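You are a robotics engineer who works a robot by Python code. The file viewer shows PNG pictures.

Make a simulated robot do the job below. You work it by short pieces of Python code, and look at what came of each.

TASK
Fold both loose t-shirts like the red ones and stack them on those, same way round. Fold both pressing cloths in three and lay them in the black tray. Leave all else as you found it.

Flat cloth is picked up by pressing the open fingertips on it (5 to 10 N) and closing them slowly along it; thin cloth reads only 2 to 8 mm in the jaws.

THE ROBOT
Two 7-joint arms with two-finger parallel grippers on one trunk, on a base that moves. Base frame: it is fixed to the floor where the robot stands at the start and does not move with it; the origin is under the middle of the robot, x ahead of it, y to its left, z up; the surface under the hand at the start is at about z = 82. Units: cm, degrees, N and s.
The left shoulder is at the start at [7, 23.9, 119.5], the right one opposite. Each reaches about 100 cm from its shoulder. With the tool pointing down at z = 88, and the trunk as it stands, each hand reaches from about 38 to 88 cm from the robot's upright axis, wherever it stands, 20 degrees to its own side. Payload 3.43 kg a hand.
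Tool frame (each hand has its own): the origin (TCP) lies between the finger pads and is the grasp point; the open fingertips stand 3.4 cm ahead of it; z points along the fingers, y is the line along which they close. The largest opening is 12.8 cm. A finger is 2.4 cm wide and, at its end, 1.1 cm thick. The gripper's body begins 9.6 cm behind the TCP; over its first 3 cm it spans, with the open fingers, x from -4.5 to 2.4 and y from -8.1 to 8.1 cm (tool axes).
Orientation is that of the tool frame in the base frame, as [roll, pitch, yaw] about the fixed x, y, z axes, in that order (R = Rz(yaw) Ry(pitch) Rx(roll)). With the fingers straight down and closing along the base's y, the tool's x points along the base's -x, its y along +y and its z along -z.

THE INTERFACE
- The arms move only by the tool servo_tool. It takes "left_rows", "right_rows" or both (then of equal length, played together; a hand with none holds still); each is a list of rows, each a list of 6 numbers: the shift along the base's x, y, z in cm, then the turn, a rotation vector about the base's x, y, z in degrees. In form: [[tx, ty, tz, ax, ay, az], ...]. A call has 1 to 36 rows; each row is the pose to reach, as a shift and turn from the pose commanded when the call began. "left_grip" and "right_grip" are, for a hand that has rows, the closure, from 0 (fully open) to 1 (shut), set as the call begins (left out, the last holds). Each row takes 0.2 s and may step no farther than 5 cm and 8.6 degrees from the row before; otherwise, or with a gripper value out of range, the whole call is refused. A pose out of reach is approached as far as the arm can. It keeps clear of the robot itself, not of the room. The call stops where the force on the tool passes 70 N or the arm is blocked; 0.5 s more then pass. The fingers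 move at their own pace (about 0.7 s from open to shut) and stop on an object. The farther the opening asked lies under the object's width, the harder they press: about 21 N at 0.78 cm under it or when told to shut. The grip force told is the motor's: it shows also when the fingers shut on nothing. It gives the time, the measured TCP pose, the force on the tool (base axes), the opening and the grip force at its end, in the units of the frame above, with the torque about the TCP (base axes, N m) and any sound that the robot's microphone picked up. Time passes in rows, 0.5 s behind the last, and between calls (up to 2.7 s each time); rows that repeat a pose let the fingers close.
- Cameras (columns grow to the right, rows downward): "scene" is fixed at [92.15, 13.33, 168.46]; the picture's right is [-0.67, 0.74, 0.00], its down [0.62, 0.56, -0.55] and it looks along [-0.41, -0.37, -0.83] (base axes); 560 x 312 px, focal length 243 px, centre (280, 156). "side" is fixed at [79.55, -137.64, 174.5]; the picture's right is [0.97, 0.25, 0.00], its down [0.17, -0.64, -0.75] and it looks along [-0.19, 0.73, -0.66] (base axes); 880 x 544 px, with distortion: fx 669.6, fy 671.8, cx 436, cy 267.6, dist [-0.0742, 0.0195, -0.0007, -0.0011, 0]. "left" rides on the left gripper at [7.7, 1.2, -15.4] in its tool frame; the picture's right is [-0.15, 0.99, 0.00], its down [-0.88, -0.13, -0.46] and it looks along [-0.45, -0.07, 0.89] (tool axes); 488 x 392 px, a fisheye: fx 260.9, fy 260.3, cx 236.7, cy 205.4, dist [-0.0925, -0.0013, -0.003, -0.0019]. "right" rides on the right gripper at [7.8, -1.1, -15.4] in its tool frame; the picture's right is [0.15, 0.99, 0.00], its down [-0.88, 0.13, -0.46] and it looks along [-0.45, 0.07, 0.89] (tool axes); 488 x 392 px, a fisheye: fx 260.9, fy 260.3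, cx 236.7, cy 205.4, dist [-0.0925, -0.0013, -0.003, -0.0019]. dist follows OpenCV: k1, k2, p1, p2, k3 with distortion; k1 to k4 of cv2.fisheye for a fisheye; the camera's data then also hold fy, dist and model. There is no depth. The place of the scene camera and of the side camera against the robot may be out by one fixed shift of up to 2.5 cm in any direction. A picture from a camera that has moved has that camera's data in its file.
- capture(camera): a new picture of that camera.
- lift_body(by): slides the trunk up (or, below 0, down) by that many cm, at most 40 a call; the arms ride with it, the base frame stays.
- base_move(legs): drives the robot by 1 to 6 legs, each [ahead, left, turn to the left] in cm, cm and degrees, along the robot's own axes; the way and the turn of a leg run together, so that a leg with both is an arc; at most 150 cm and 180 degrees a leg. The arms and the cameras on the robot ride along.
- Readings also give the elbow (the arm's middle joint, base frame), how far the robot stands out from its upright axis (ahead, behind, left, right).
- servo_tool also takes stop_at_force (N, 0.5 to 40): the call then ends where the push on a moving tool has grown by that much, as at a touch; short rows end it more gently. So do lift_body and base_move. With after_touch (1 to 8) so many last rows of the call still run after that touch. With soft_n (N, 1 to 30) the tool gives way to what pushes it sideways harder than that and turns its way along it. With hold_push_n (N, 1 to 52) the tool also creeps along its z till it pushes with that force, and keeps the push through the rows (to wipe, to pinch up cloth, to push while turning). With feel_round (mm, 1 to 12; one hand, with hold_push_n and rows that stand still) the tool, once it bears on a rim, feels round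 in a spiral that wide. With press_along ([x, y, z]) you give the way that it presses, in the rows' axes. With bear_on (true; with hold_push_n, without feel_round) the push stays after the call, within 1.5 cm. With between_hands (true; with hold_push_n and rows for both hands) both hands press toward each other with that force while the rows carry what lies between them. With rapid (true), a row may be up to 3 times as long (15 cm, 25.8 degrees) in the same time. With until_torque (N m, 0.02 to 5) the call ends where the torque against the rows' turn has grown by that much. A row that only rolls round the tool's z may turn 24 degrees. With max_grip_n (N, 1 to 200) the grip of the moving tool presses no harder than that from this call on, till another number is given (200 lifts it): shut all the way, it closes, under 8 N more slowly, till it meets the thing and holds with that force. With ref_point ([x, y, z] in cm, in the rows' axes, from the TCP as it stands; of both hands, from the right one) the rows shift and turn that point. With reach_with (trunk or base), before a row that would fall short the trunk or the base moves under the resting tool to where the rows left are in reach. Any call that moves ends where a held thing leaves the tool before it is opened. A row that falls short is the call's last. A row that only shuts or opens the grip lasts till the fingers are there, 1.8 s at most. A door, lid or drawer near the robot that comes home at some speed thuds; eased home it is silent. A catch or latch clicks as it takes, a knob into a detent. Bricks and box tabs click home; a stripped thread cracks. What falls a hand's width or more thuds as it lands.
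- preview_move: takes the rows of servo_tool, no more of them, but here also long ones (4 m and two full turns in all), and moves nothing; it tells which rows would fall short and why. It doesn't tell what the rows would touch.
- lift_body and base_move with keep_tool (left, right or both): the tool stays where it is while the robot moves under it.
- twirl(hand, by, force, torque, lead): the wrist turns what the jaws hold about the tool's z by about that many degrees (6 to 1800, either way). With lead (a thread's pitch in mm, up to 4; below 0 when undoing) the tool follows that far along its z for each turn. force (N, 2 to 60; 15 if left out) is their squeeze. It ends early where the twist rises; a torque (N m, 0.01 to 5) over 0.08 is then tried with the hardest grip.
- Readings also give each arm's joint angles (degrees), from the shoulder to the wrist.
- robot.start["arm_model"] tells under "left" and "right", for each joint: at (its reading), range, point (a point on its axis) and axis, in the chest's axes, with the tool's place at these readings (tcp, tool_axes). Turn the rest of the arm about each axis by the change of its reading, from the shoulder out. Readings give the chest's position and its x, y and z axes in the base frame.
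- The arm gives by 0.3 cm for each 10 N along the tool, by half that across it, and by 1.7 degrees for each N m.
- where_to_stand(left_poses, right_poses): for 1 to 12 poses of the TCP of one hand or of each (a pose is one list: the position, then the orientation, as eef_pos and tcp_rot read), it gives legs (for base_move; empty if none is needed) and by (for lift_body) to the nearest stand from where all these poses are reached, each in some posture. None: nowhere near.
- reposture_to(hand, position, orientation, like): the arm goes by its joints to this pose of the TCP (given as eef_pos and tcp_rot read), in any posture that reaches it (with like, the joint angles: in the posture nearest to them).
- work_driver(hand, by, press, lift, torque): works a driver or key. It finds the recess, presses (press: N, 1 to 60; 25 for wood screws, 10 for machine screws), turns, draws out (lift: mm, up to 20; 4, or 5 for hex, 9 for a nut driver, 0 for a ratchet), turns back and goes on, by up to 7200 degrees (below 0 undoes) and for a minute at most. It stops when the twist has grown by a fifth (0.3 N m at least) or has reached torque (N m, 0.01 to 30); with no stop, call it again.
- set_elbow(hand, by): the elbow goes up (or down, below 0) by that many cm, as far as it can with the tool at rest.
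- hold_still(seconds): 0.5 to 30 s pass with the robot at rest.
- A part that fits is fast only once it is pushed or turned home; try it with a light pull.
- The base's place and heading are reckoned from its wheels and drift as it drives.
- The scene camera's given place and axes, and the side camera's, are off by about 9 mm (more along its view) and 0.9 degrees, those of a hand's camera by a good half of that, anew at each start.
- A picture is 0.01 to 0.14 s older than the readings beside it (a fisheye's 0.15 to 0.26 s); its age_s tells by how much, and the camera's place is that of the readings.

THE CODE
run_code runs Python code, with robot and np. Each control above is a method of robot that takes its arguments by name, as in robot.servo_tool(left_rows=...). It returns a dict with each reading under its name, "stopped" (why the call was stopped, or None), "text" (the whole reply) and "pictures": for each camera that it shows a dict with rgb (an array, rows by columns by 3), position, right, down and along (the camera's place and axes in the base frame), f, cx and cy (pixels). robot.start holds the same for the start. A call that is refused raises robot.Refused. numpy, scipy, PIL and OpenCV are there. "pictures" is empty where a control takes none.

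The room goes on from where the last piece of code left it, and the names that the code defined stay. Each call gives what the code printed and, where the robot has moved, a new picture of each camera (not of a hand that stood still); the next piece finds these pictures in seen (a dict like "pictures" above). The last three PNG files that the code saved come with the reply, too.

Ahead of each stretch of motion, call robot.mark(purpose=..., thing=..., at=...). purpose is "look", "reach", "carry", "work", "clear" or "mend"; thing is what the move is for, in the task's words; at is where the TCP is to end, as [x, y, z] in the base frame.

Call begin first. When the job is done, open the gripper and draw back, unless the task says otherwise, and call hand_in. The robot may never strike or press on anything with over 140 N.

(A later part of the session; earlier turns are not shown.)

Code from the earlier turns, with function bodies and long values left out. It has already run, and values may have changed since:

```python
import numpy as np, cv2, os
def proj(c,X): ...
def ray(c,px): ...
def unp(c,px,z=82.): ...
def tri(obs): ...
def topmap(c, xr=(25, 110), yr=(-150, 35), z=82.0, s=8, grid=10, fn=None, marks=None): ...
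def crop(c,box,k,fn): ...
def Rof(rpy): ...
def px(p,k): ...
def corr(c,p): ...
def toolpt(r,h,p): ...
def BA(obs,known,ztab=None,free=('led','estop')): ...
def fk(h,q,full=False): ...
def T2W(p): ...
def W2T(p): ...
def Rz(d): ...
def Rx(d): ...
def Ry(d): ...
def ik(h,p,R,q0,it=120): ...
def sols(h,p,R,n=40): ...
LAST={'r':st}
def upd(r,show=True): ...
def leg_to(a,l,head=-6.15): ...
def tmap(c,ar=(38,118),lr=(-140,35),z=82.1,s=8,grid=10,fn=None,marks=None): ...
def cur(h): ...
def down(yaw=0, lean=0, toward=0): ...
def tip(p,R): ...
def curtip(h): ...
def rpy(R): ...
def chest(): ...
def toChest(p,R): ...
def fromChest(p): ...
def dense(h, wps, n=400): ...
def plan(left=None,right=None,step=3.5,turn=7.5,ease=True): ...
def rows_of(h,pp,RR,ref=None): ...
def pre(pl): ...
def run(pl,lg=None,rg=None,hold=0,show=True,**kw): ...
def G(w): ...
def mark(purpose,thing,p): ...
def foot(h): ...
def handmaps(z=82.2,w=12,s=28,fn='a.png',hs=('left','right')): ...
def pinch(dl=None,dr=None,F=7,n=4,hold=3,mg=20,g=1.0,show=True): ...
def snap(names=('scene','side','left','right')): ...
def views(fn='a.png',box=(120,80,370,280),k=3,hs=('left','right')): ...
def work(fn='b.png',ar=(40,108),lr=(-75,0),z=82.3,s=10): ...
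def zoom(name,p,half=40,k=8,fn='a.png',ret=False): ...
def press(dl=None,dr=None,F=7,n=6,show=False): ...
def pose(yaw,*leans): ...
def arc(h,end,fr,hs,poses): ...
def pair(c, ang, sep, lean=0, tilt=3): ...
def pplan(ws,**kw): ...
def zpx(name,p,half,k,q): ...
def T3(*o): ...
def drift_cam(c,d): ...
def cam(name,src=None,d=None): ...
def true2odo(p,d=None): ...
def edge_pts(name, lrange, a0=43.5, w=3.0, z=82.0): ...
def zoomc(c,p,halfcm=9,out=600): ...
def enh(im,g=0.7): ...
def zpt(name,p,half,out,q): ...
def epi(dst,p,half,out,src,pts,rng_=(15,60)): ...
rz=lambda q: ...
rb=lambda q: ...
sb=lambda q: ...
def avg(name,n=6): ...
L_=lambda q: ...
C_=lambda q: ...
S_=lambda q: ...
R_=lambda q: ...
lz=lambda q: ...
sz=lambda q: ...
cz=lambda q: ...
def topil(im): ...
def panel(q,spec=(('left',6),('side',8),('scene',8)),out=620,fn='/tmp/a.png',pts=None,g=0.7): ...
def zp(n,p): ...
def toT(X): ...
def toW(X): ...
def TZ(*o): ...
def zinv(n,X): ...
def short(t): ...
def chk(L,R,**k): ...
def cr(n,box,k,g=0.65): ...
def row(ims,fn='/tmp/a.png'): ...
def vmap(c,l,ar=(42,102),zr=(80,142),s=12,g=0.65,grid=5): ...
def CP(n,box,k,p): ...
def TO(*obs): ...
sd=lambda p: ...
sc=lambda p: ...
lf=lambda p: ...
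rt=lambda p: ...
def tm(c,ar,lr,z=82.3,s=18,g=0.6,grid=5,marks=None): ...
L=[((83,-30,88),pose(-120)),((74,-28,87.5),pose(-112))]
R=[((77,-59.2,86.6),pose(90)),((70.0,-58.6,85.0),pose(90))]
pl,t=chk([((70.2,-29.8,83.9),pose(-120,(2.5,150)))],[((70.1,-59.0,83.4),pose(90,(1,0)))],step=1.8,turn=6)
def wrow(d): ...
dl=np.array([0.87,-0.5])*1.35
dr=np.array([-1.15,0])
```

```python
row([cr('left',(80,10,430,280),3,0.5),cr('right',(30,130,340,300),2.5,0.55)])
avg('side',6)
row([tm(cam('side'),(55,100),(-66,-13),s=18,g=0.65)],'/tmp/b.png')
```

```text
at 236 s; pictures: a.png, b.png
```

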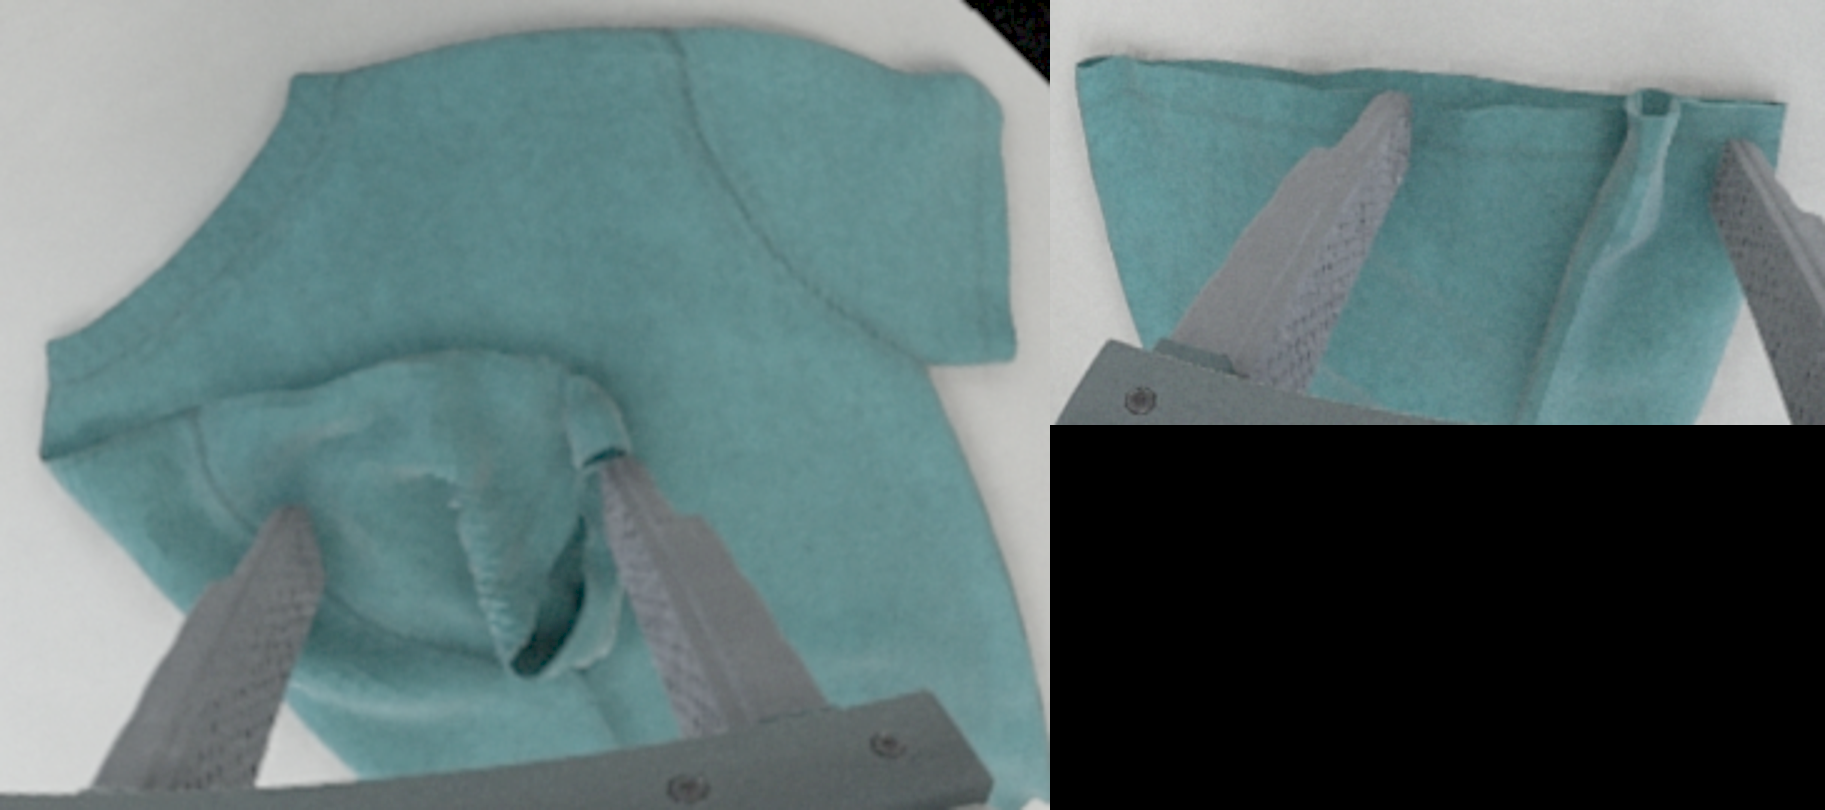

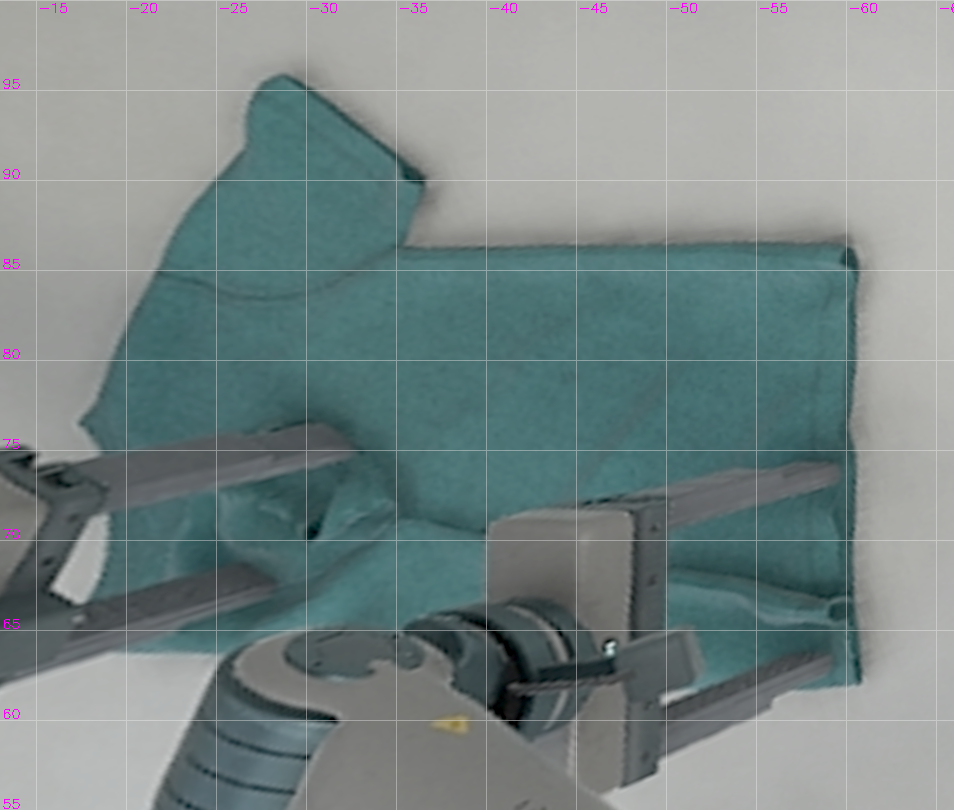

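```python
mark('reach','teal t-shirt',(90.6,-31.65,83.5))
pL,RL_=curtip('left'); pR,RR2=curtip('right')
pl,t=chk([(pL+[0.2,0,2.6],pose(-121))],[(pR+[0,0,2.4],pose(90))],step=1.5,turn=6); r=run(pl,show=False)
L=[((81,-31,87.5),pose(-126)),((90.0,-31.6,85.5),pose(-130)),((90.6,-31.65,83.6),pose(-130))]
R=[((77,-59,86.5),pose(90)),((84.2,-59.1,85.4),pose(90)),((84.65,-59.1,83.8),pose(90))]
pl,t=chk(L,R,step=3.0,turn=7); print(t)
if t=='OK':
    r=run(pl,lg=G(3.2),rg=G(3.2))
snap(); avg('side',6)
handmaps(z=82.4,w=9,s=38,fn='/tmp/a.png')
row([tm(cam('side'),(55,100),(-66,-13),s=16,g=0.65),tm(cam('scene'),(55,100),(-66,-13),s=16,g=0.65)],'/tmp/b.png')
```

```text
OK
stopped: None | t 239.6
  left T [ 90.66 -31.66  87.  ] rot [-180.0, -0.2, 43.6] F [-0.3, 0.3, -0.1] gap 3.19 gf 0.1 q [80, 3, -108, 42, 97, -70, -91]
  right T [ 84.65 -59.09  87.19] rot [179.8, 0.0, -96.1] F [0.0, 0.3, -0.4] gap 3.23 gf 0.1 q [73, 30, -90, 73, 78, -77, -45]
   left joints allow a turn about the tool's z of: [80.0, -270.0] | right joints allow a turn about the tool's z of: [220.0, -120.0] | robot x, y, heading: [10.45, -38.81, -5.8] | chest position: [11.06, -38.98, 130.82]
at 240 s; pictures: scene, right, left, side, a.png, b.png
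```

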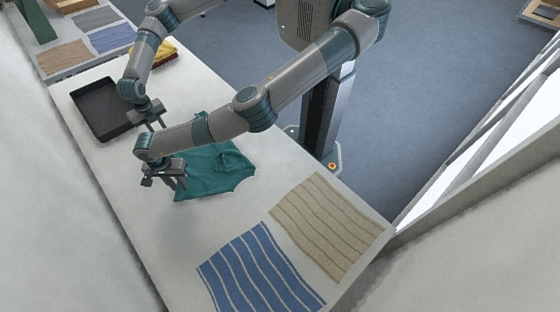

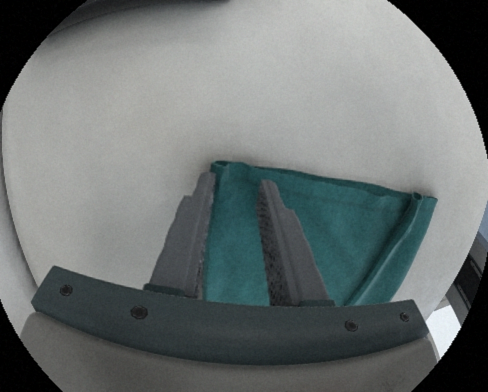

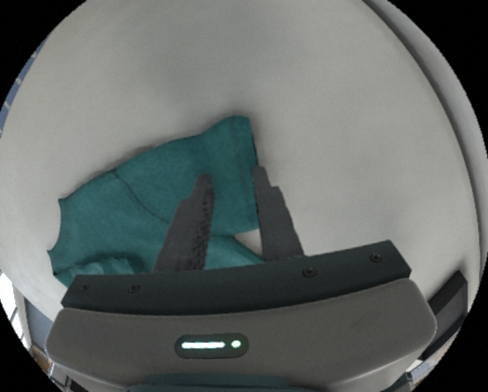

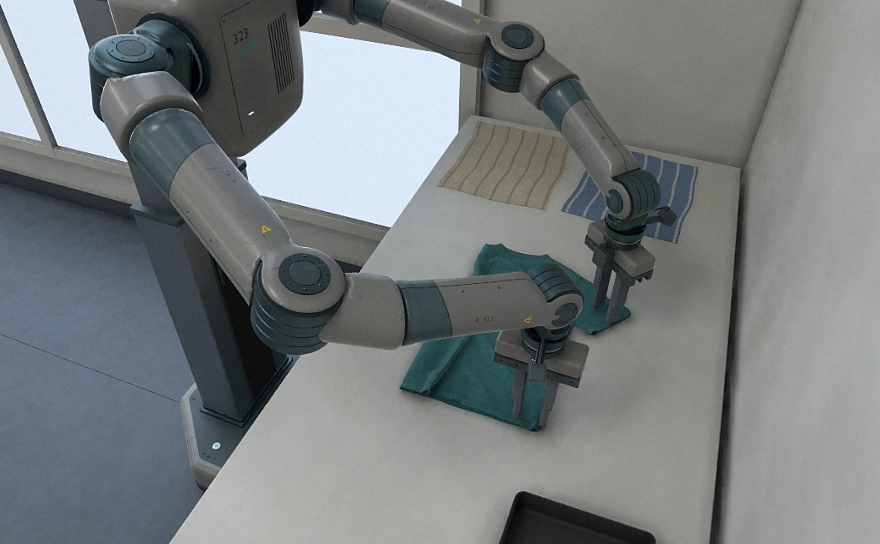

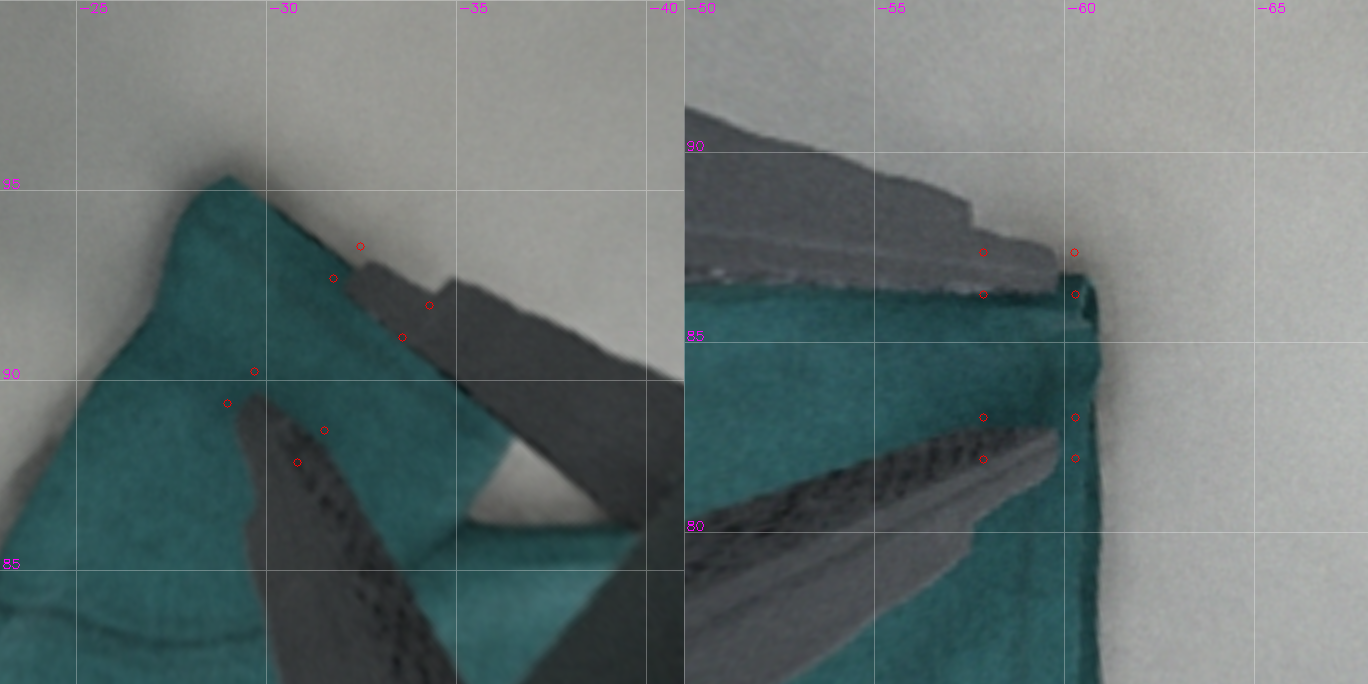

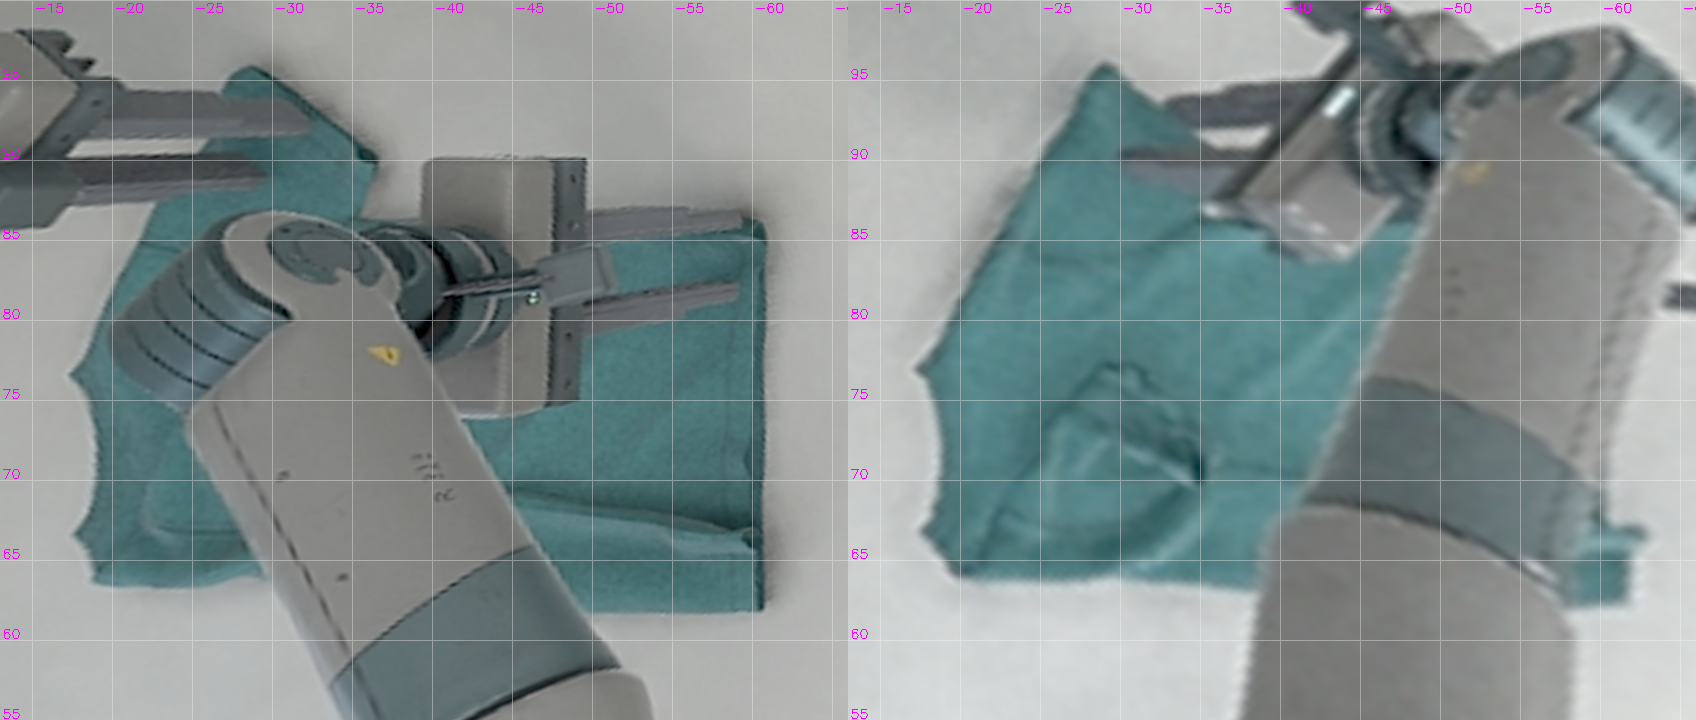

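```python
r=press((0,0,0),(0.25,0,0),F=7,n=8,show=False)
r=pinch((-0.85,0.72,0),(-1.1,0,0),F=7,n=4,hold=3,mg=200)
L=[((89.4,-30.5,84.4),pose(-124,(6,170))),((86.6,-30.2,87.4),pose(-110,(20,175))),((81,-30.1,89.2),pose(-90,(33,185))),((76,-30.1,88.0),pose(-70,(42,200))),((73.6,-30.1,85.9),pose(-62,(45,208)))]
R=[((83.6,-59.1,83.5),pose(90,(8,180))),((82.7,-59.1,85.0),pose(90,(22,180))),((80.6,-59.1,85.9),pose(90,(35,180))),((78.5,-59.1,85.5),pose(90,(44,180))),((77.2,-59.1,84.7),pose(90,(47,180)))]
pl,t=chk(L,R,step=2.2,turn=7); print(t)
if t=='OK' and LAST['r']['left_finger_gap']>0.25 and LAST['r']['right_finger_gap']>0.25:
    mark('work','teal t-shirt',L[-1][0])
    r=run(pl,lg=1.0,rg=1.0)
snap(); avg('side',6)
row([tm(cam('side'),(55,100),(-66,-13),s=16,g=0.65),tm(cam('scene'),(55,100),(-66,-13),s=16,g=0.65)],'/tmp/b.png')
```

```text
stopped: None | t 243.0
  left T [ 89.85 -30.99  85.62] rot [-179.9, -0.4, 43.5] F [1.8, -1.2, 7.1] gap 0.49 gf 4.1 q [79, 4, -108, 44, 95, -69, -90]
  right T [ 83.88 -59.07  85.93] rot [-180.0, 0.0, -96.2] F [2.9, 0.6, 6.5] gap 0.45 gf 3.6 q [71, 30, -90, 74, 77, -76, -44]
   left joints allow a turn about the tool's z of: [80.0, -260.0] | right joints allow a turn about the tool's z of: [220.0, -120.0] | robot x, y, heading: [10.46, -38.81, -5.8] | chest position: [10.92, -38.95, 130.83]
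OK
stopped: None | t 246.9
  left T [ 71.44 -31.13  87.98] rot [134.8, 0.1, 112.0] F [-2.5, 0.8, -1.1] gap 0.43 gf 2.7 q [74, 11, -115, 109, 32, -103, 46]
  right T [ 74.6  -59.17  86.62] rot [-132.8, -0.1, -96.0] F [0.6, 1.0, -1.0] gap 0.43 gf 3.7 q [55, 47, -95, 119, 4, -72, 2]
   left joints allow a turn about the tool's z of: [240.0, -210.0] | right joints allow a turn about the tool's z of: [270.0, -210.0] | robot x, y, heading: [10.45, -38.81, -5.8] | chest position: [10.88, -38.99, 130.81]
at 247 s; pictures: scene, right, left, side, b.png
```

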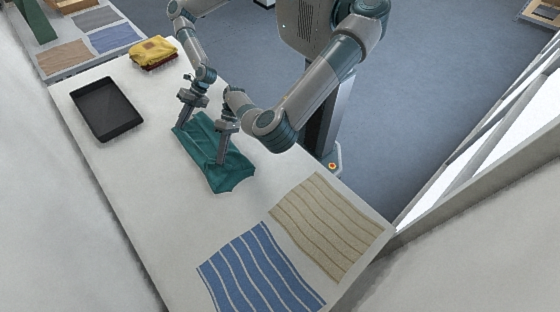

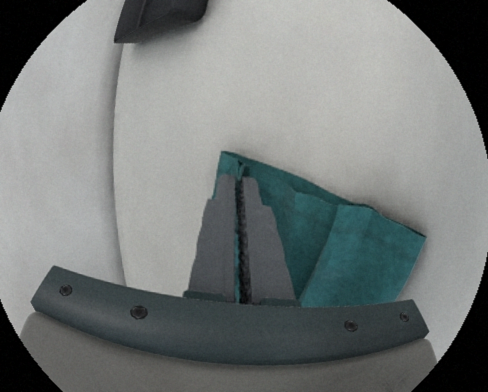

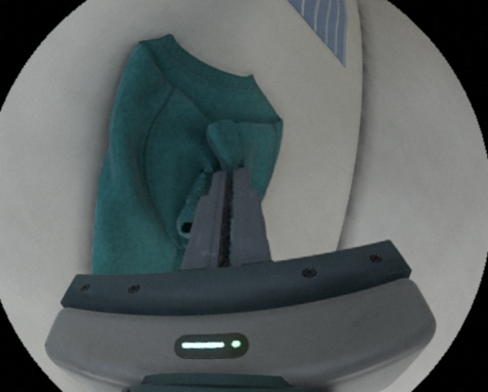

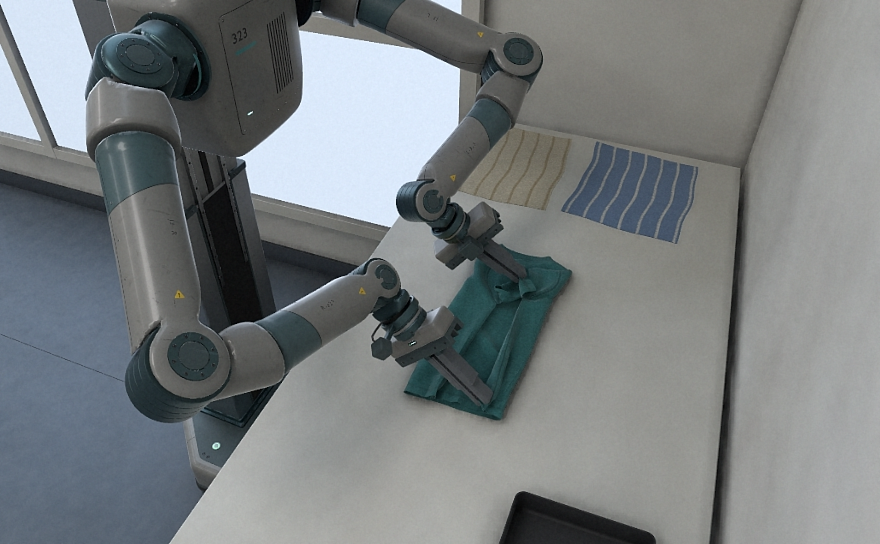

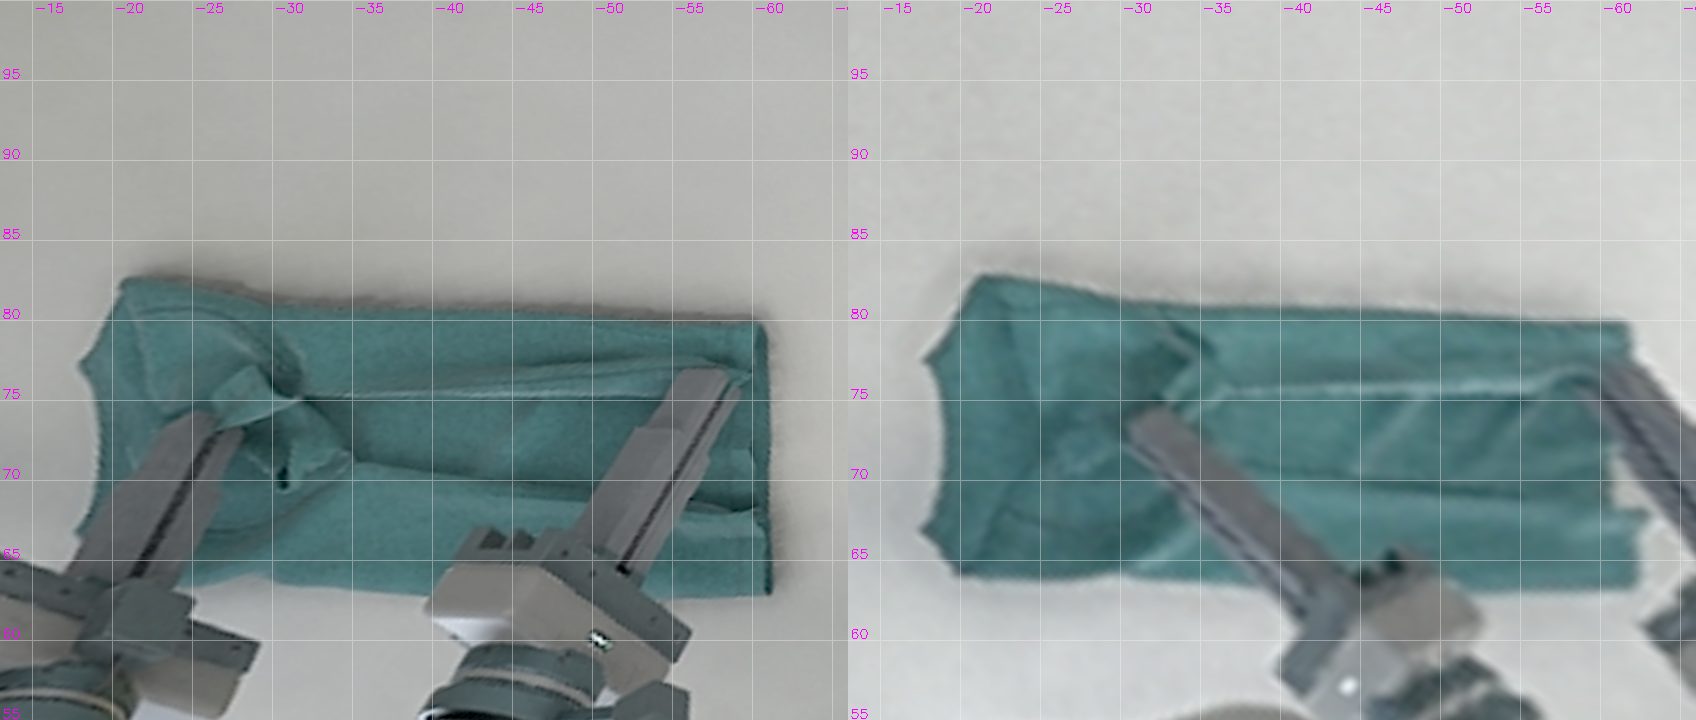

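```python
mark('clear','teal t-shirt',(69,-32.5,86))
L=[((71.6,-31.1,85.9),pose(-62,(38,208))),((68.8,-32.6,86.0),pose(-60,(26,208))),((66.5,-37,89.5),pose(-45,(14,195))),((65.3,-48,89.5),pose(-18,(7,180))),((65.2,-58.8,86.2),pose(0,(4,180)))]
R=[((75.6,-59.1,84.9),pose(90,(43,180))),((73.6,-59.1,85.5),pose(92,(35,180))),((75,-59.3,88),pose(118,(16,180))),((77.3,-59.3,88),pose(155,(1,0))),((77.5,-58.9,86.2),pose(178,(4,0)))]
pl,t=chk(L,R,step=2.6,turn=8); print(t)
if t=='OK':
    r=run(pl,lg=G(2.2),rg=G(2.2))
snap(); avg('side',6)
row([tm(cam('side'),(55,90),(-66,-13),s=16,g=0.65),tm(cam('scene'),(55,90),(-66,-13),s=16,g=0.65)],'/tmp/b.png')
handmaps(z=82.6,w=12,s=28,fn='/tmp/a.png')
```

```text
OK
stopped: None | t 250.9
  left T [ 64.9  -58.77  89.55] rot [-179.8, 4.1, 173.9] F [-0.3, 0.4, 0.0] gap 2.23 gf 0.1 q [63, -12, -85, 79, 57, -94, 87]
  right T [ 77.76 -58.8   89.61] rot [179.8, 3.9, -8.0] F [-0.2, 0.6, -0.5] gap 2.23 gf 0.1 q [81, 35, -102, 88, 86, -74, -124]
   left joints allow a turn about the tool's z of: [260.0, -100.0] | right joints allow a turn about the tool's z of: [300.0, -40.0] | robot x, y, heading: [10.45, -38.81, -5.8] | chest position: [10.95, -39.05, 130.85]
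at 251 s; pictures: scene, right, left, side, b.png, a.png
```

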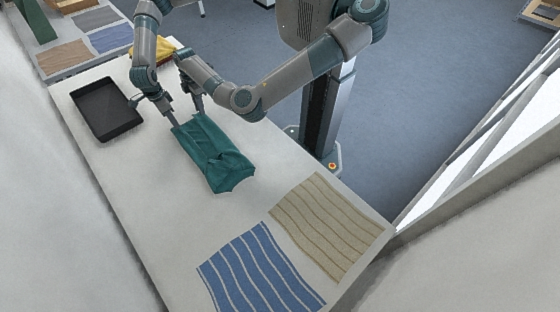

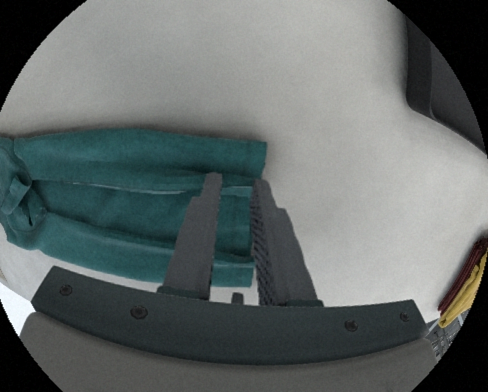

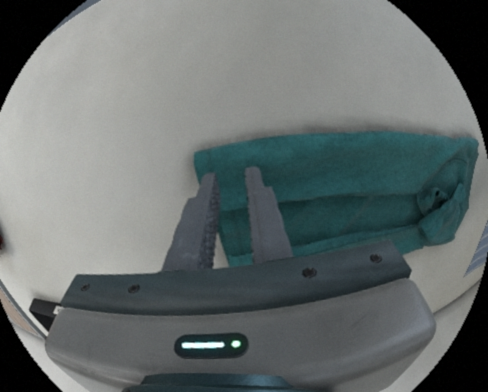

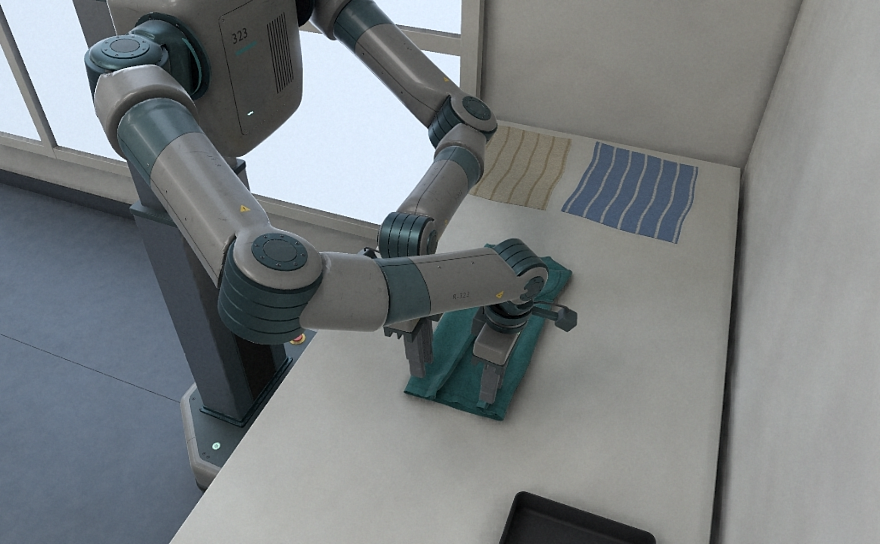

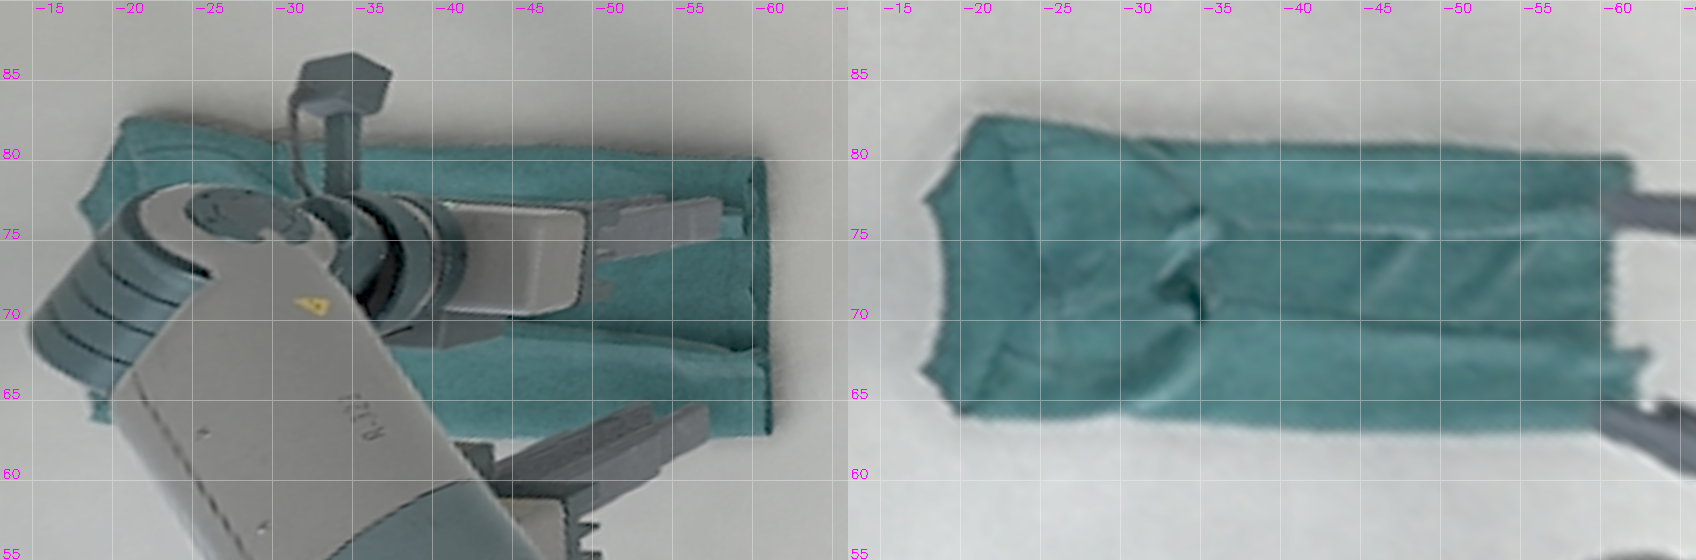

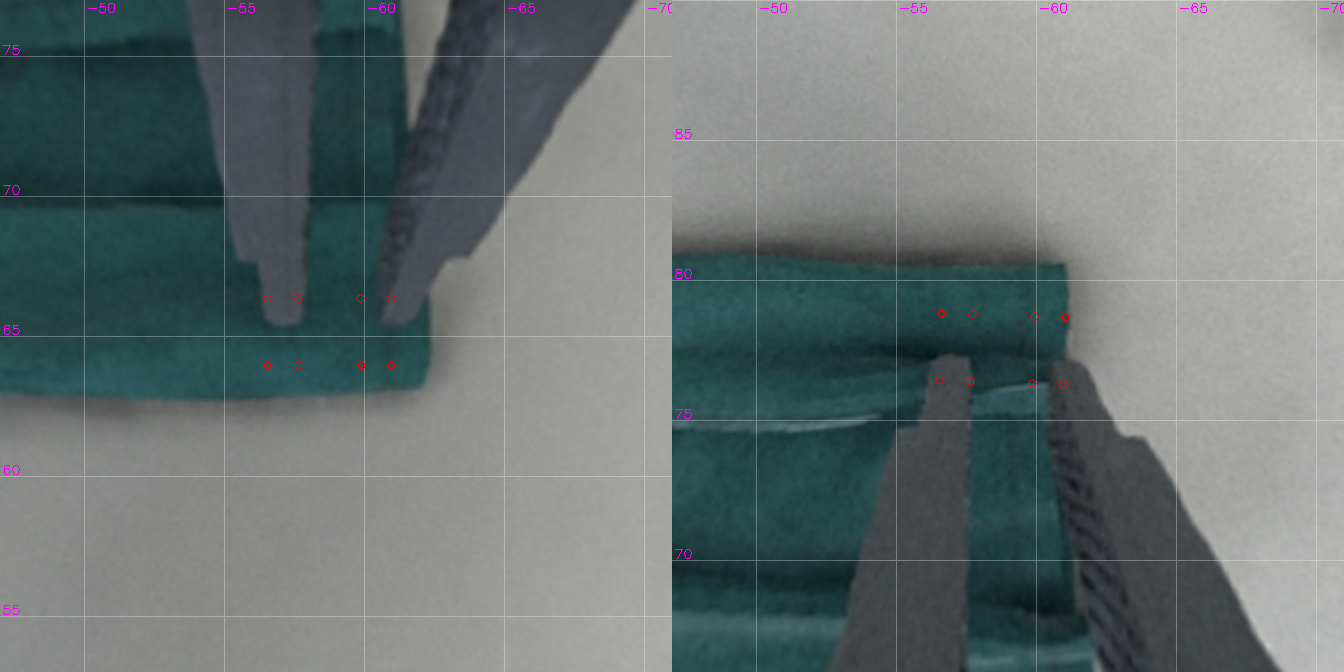

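```python
mark('reach','teal t-shirt',(65.3,-59.85,82.6))
pl,t=chk([((65.3,-59.85,83.9),pose(-2,(4,180)))],[((78.2,-58.9,84.0),pose(179,(4,0)))],step=1.3,turn=6); print(t)
r=run(pl,lg=G(4.0),rg=G(4.0),show=False)
snap(); handmaps(z=82.5,w=8,s=40,fn='/tmp/a.png')
def half(leanR):
    L=[];R=[]
    for th,ll,lr_ in ((18,6,5),(52,18,14),(90,30,22),(126,40,0.9*leanR),(152,45,leanR),(165,45,leanR)):
        c_,s_=np.cos(np.radians(th)),np.sin(np.radians(th)); f=(1-c_)/2
        sh=0.9*f
        L.append(((65.3+1.2*f,-40.05-(18.35-sh)*c_,82.7+0.88*18.35*s_),pose(-2,(4,180),(ll,90))))
        R.append(((78.2+1.2*f,-40.5-(16.9-sh)*c_,82.7+0.95*16.9*s_),pose(179,(4,0),(min(lr_,leanR),90))))
    return L,R
for lr_ in (40,30,22):
    L,R=half(lr_); pl,t=chk(L,R,step=3.0,turn=7); print(lr_,t)
print([np.round(w[0],1) for w in L],[np.round(w[0],1) for w in R])
```

```text
OK
40 [('right', 'row 14, 15, 16, 17, 18, 19', 'row 14: joint 2, 6 at its end (1 is at the shoulder)', '1.7', '2.0')]
30 [('right', 'row 15, 16, 17, 18, 19', 'row 15: joint 2 at its end (1 is at the shoulder)', '1.0', '0.0')]
22 [('right', 'row 17, 18, 19', 'row 17: joint 2 at its end (1 is at the shoulder)', '2.8', '0.0')]
[array([ 65.3, -57.5,  87.7]), array([ 65.5, -51.2,  95.4]), array([ 65.9, -40. ,  98.8]), array([ 66.3, -29.7,  95.8]), array([ 66.4, -24.6,  90.3]), array([ 66.5, -23.2,  86.9])] [array([ 78.2, -56.6,  87.7]), array([ 78.4, -50.8,  95.4]), array([ 78.8, -40.5,  98.8]), array([ 79.2, -31. ,  95.7]), array([ 79.3, -26.3,  90.2]), array([ 79.4, -25. ,  86.9])]
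at 252 s; pictures: scene, right, left, side, a.png
```

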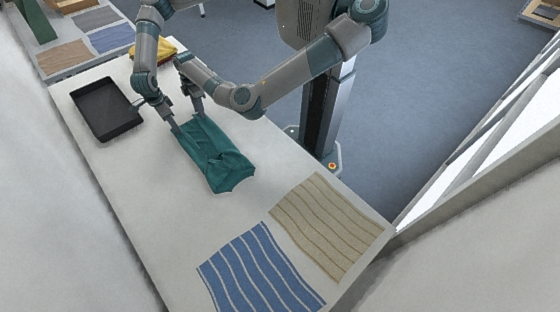

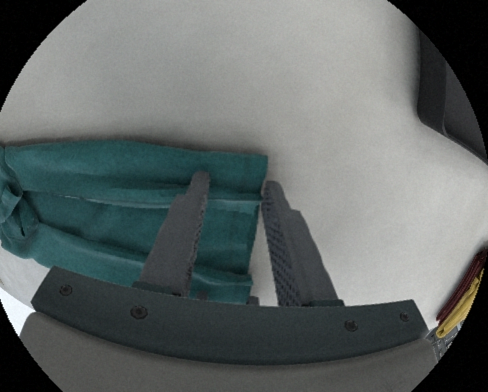

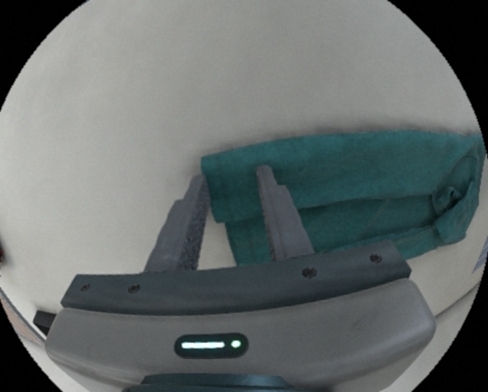

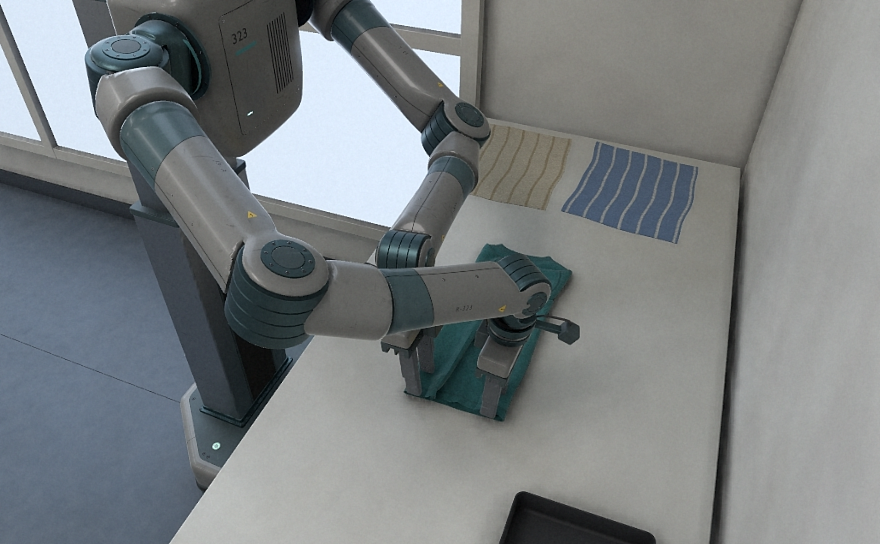

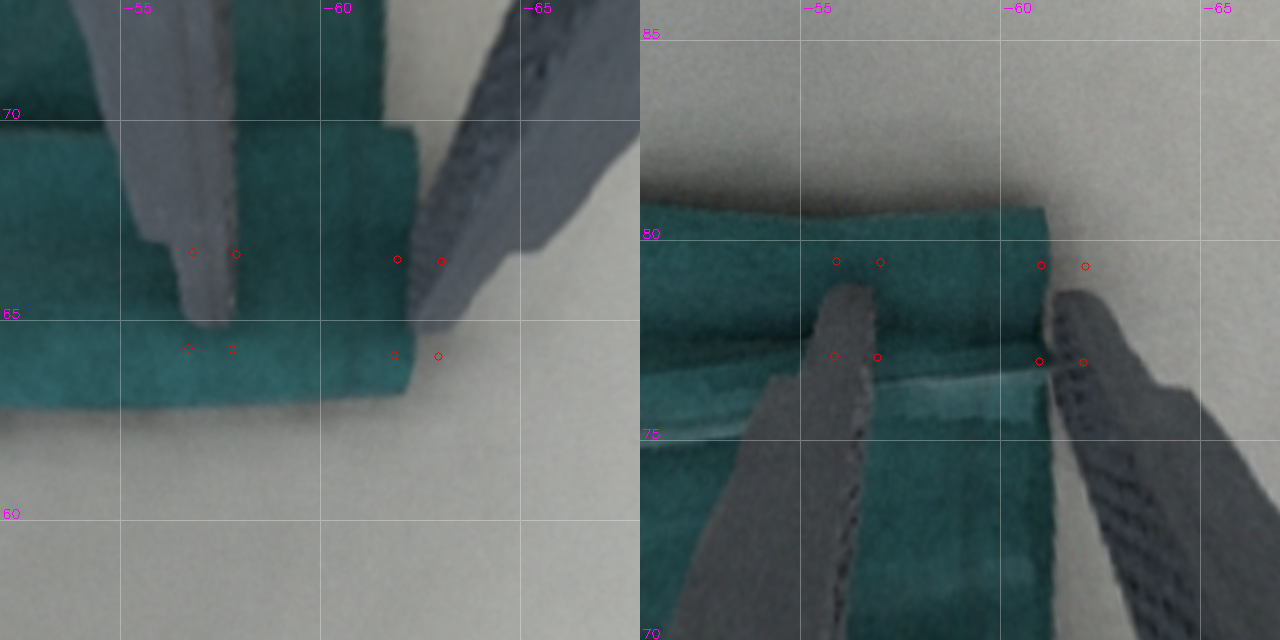

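```python
r=press((0,0.2,0),(0,0.1,0),F=7,n=8,show=True)
r=pinch((0,1.3,0),(0,1.3,0),F=7,n=4,hold=3,mg=200)
snap(); views('/tmp/a.png')
for lr_ in (18,15,12):
    L,R=half(lr_)
    R=R+[((79.4,-20,88),pose(179,(2,0),(4,90)))]; L=L+[((66.5,-18.5,88),pose(-2,(4,180),(25,90)))]
    pl,t=chk(L,R,step=3.0,turn=7); print(lr_,t)
```

```text
stopped: None | t 253.9
  left T [ 65.2  -59.71  85.91] rot [179.5, 4.1, 171.8] F [-0.6, 1.2, 7.2] gap 3.93 gf 0.0 q [61, -14, -87, 72, 55, -90, 83]
  right T [ 78.37 -58.85  86.39] rot [-180.0, 4.0, -7.4] F [0.2, -0.2, 2.0] gap 4.02 gf 0.1 q [78, 33, -102, 84, 85, -72, -126]
   left joints allow a turn about the tool's z of: [260.0, -100.0] | right joints allow a turn about the tool's z of: [300.0, -40.0] | robot x, y, heading: [10.45, -38.8, -5.8] | chest position: [10.86, -39.03, 130.87]
stopped: None | t 255.5
  left T [ 65.19 -58.56  85.94] rot [179.9, 4.0, 171.6] F [-1.2, -1.8, 6.8] gap 0.81 gf 13.4 q [60, -12, -87, 75, 56, -91, 83]
  right T [ 78.36 -57.7   86.32] rot [-179.8, 4.0, -7.1] F [-0.8, -1.7, 6.4] gap 0.79 gf 19.9 q [78, 32, -102, 84, 84, -72, -126]
   left joints allow a turn about the tool's z of: [260.0, -100.0] | right joints allow a turn about the tool's z of: [300.0, -40.0] | robot x, y, heading: [10.45, -38.81, -5.8] | chest position: [10.79, -39.06, 130.86]
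18 [('right', 'row 18', 'row 18: joint 2 at its end (1 is at the shoulder)', '1.0', '1.0')]
15 OK
12 OK
at 256 s; pictures: scene, right, left, side, a.png
```

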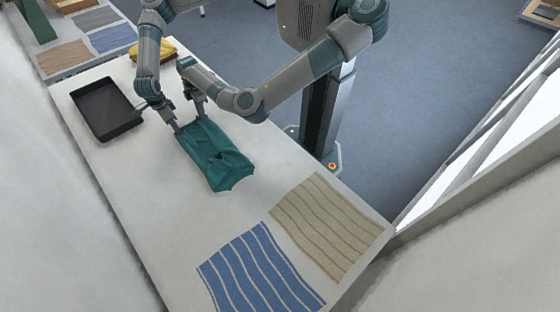

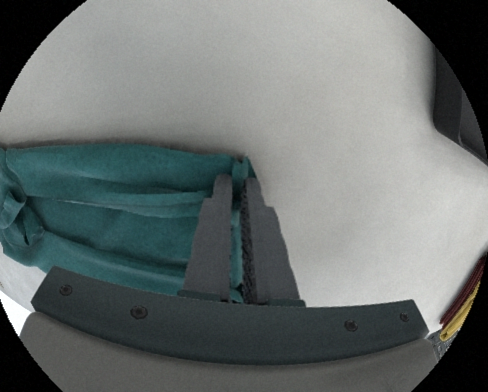

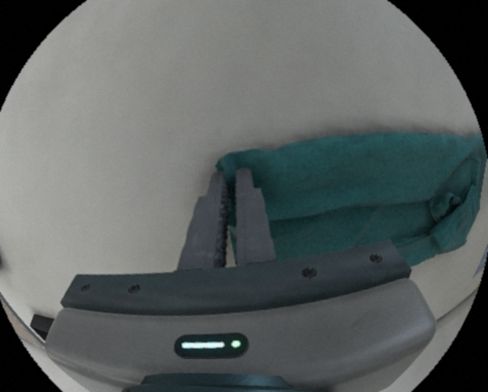

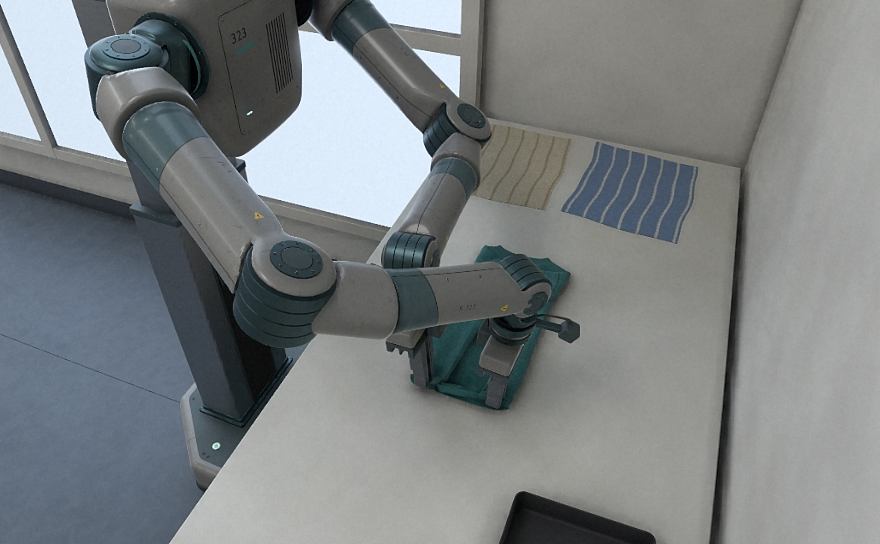

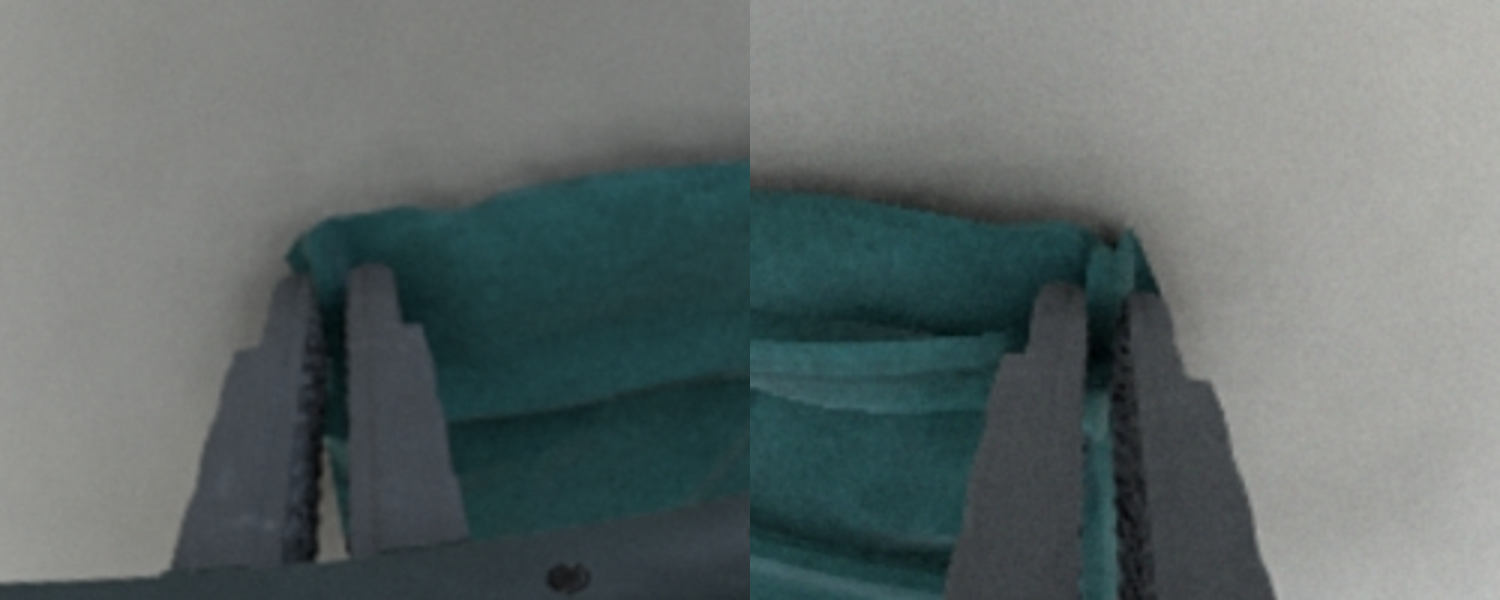

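```python
L,R=half(15); pl,t=chk(L,R,step=3.0,turn=7); print(t)
if t=='OK':
    mark('work','teal t-shirt',L[-1][0])
    r=run(pl,lg=1.0,rg=1.0)
snap(); avg('side',6)
row([tm(cam('side'),(55,90),(-50,-10),s=20,g=0.65),tm(cam('scene'),(55,90),(-50,-10),s=20,g=0.65)],'/tmp/b.png')
row([cr('left',(60,60,430,290),2.4,0.55),cr('right',(90,60,460,290),2.4,0.55)])
```

```text
OK
stopped: None | t 260.9
  left T [ 66.2  -20.59  89.04] rot [-135.0, 4.0, 175.6] F [0.6, -1.3, 0.2] gap 0.68 gf 11.4 q [34, 51, -54, 109, 88, -55, 36]
  right T [ 79.57 -24.06  89.84] rot [164.6, 3.7, -8.2] F [-1.3, 1.0, 0.0] gap 0.75 gf 18.8 q [77, -21, -102, 31, 84, -90, -124]
   left joints allow a turn about the tool's z of: [200.0, -130.0] | right joints allow a turn about the tool's z of: [290.0, -40.0] | robot x, y, heading: [10.45, -38.81, -5.8] | chest position: [10.94, -38.57, 130.82]
at 261 s; pictures: scene, right, left, side, b.png, a.png
```

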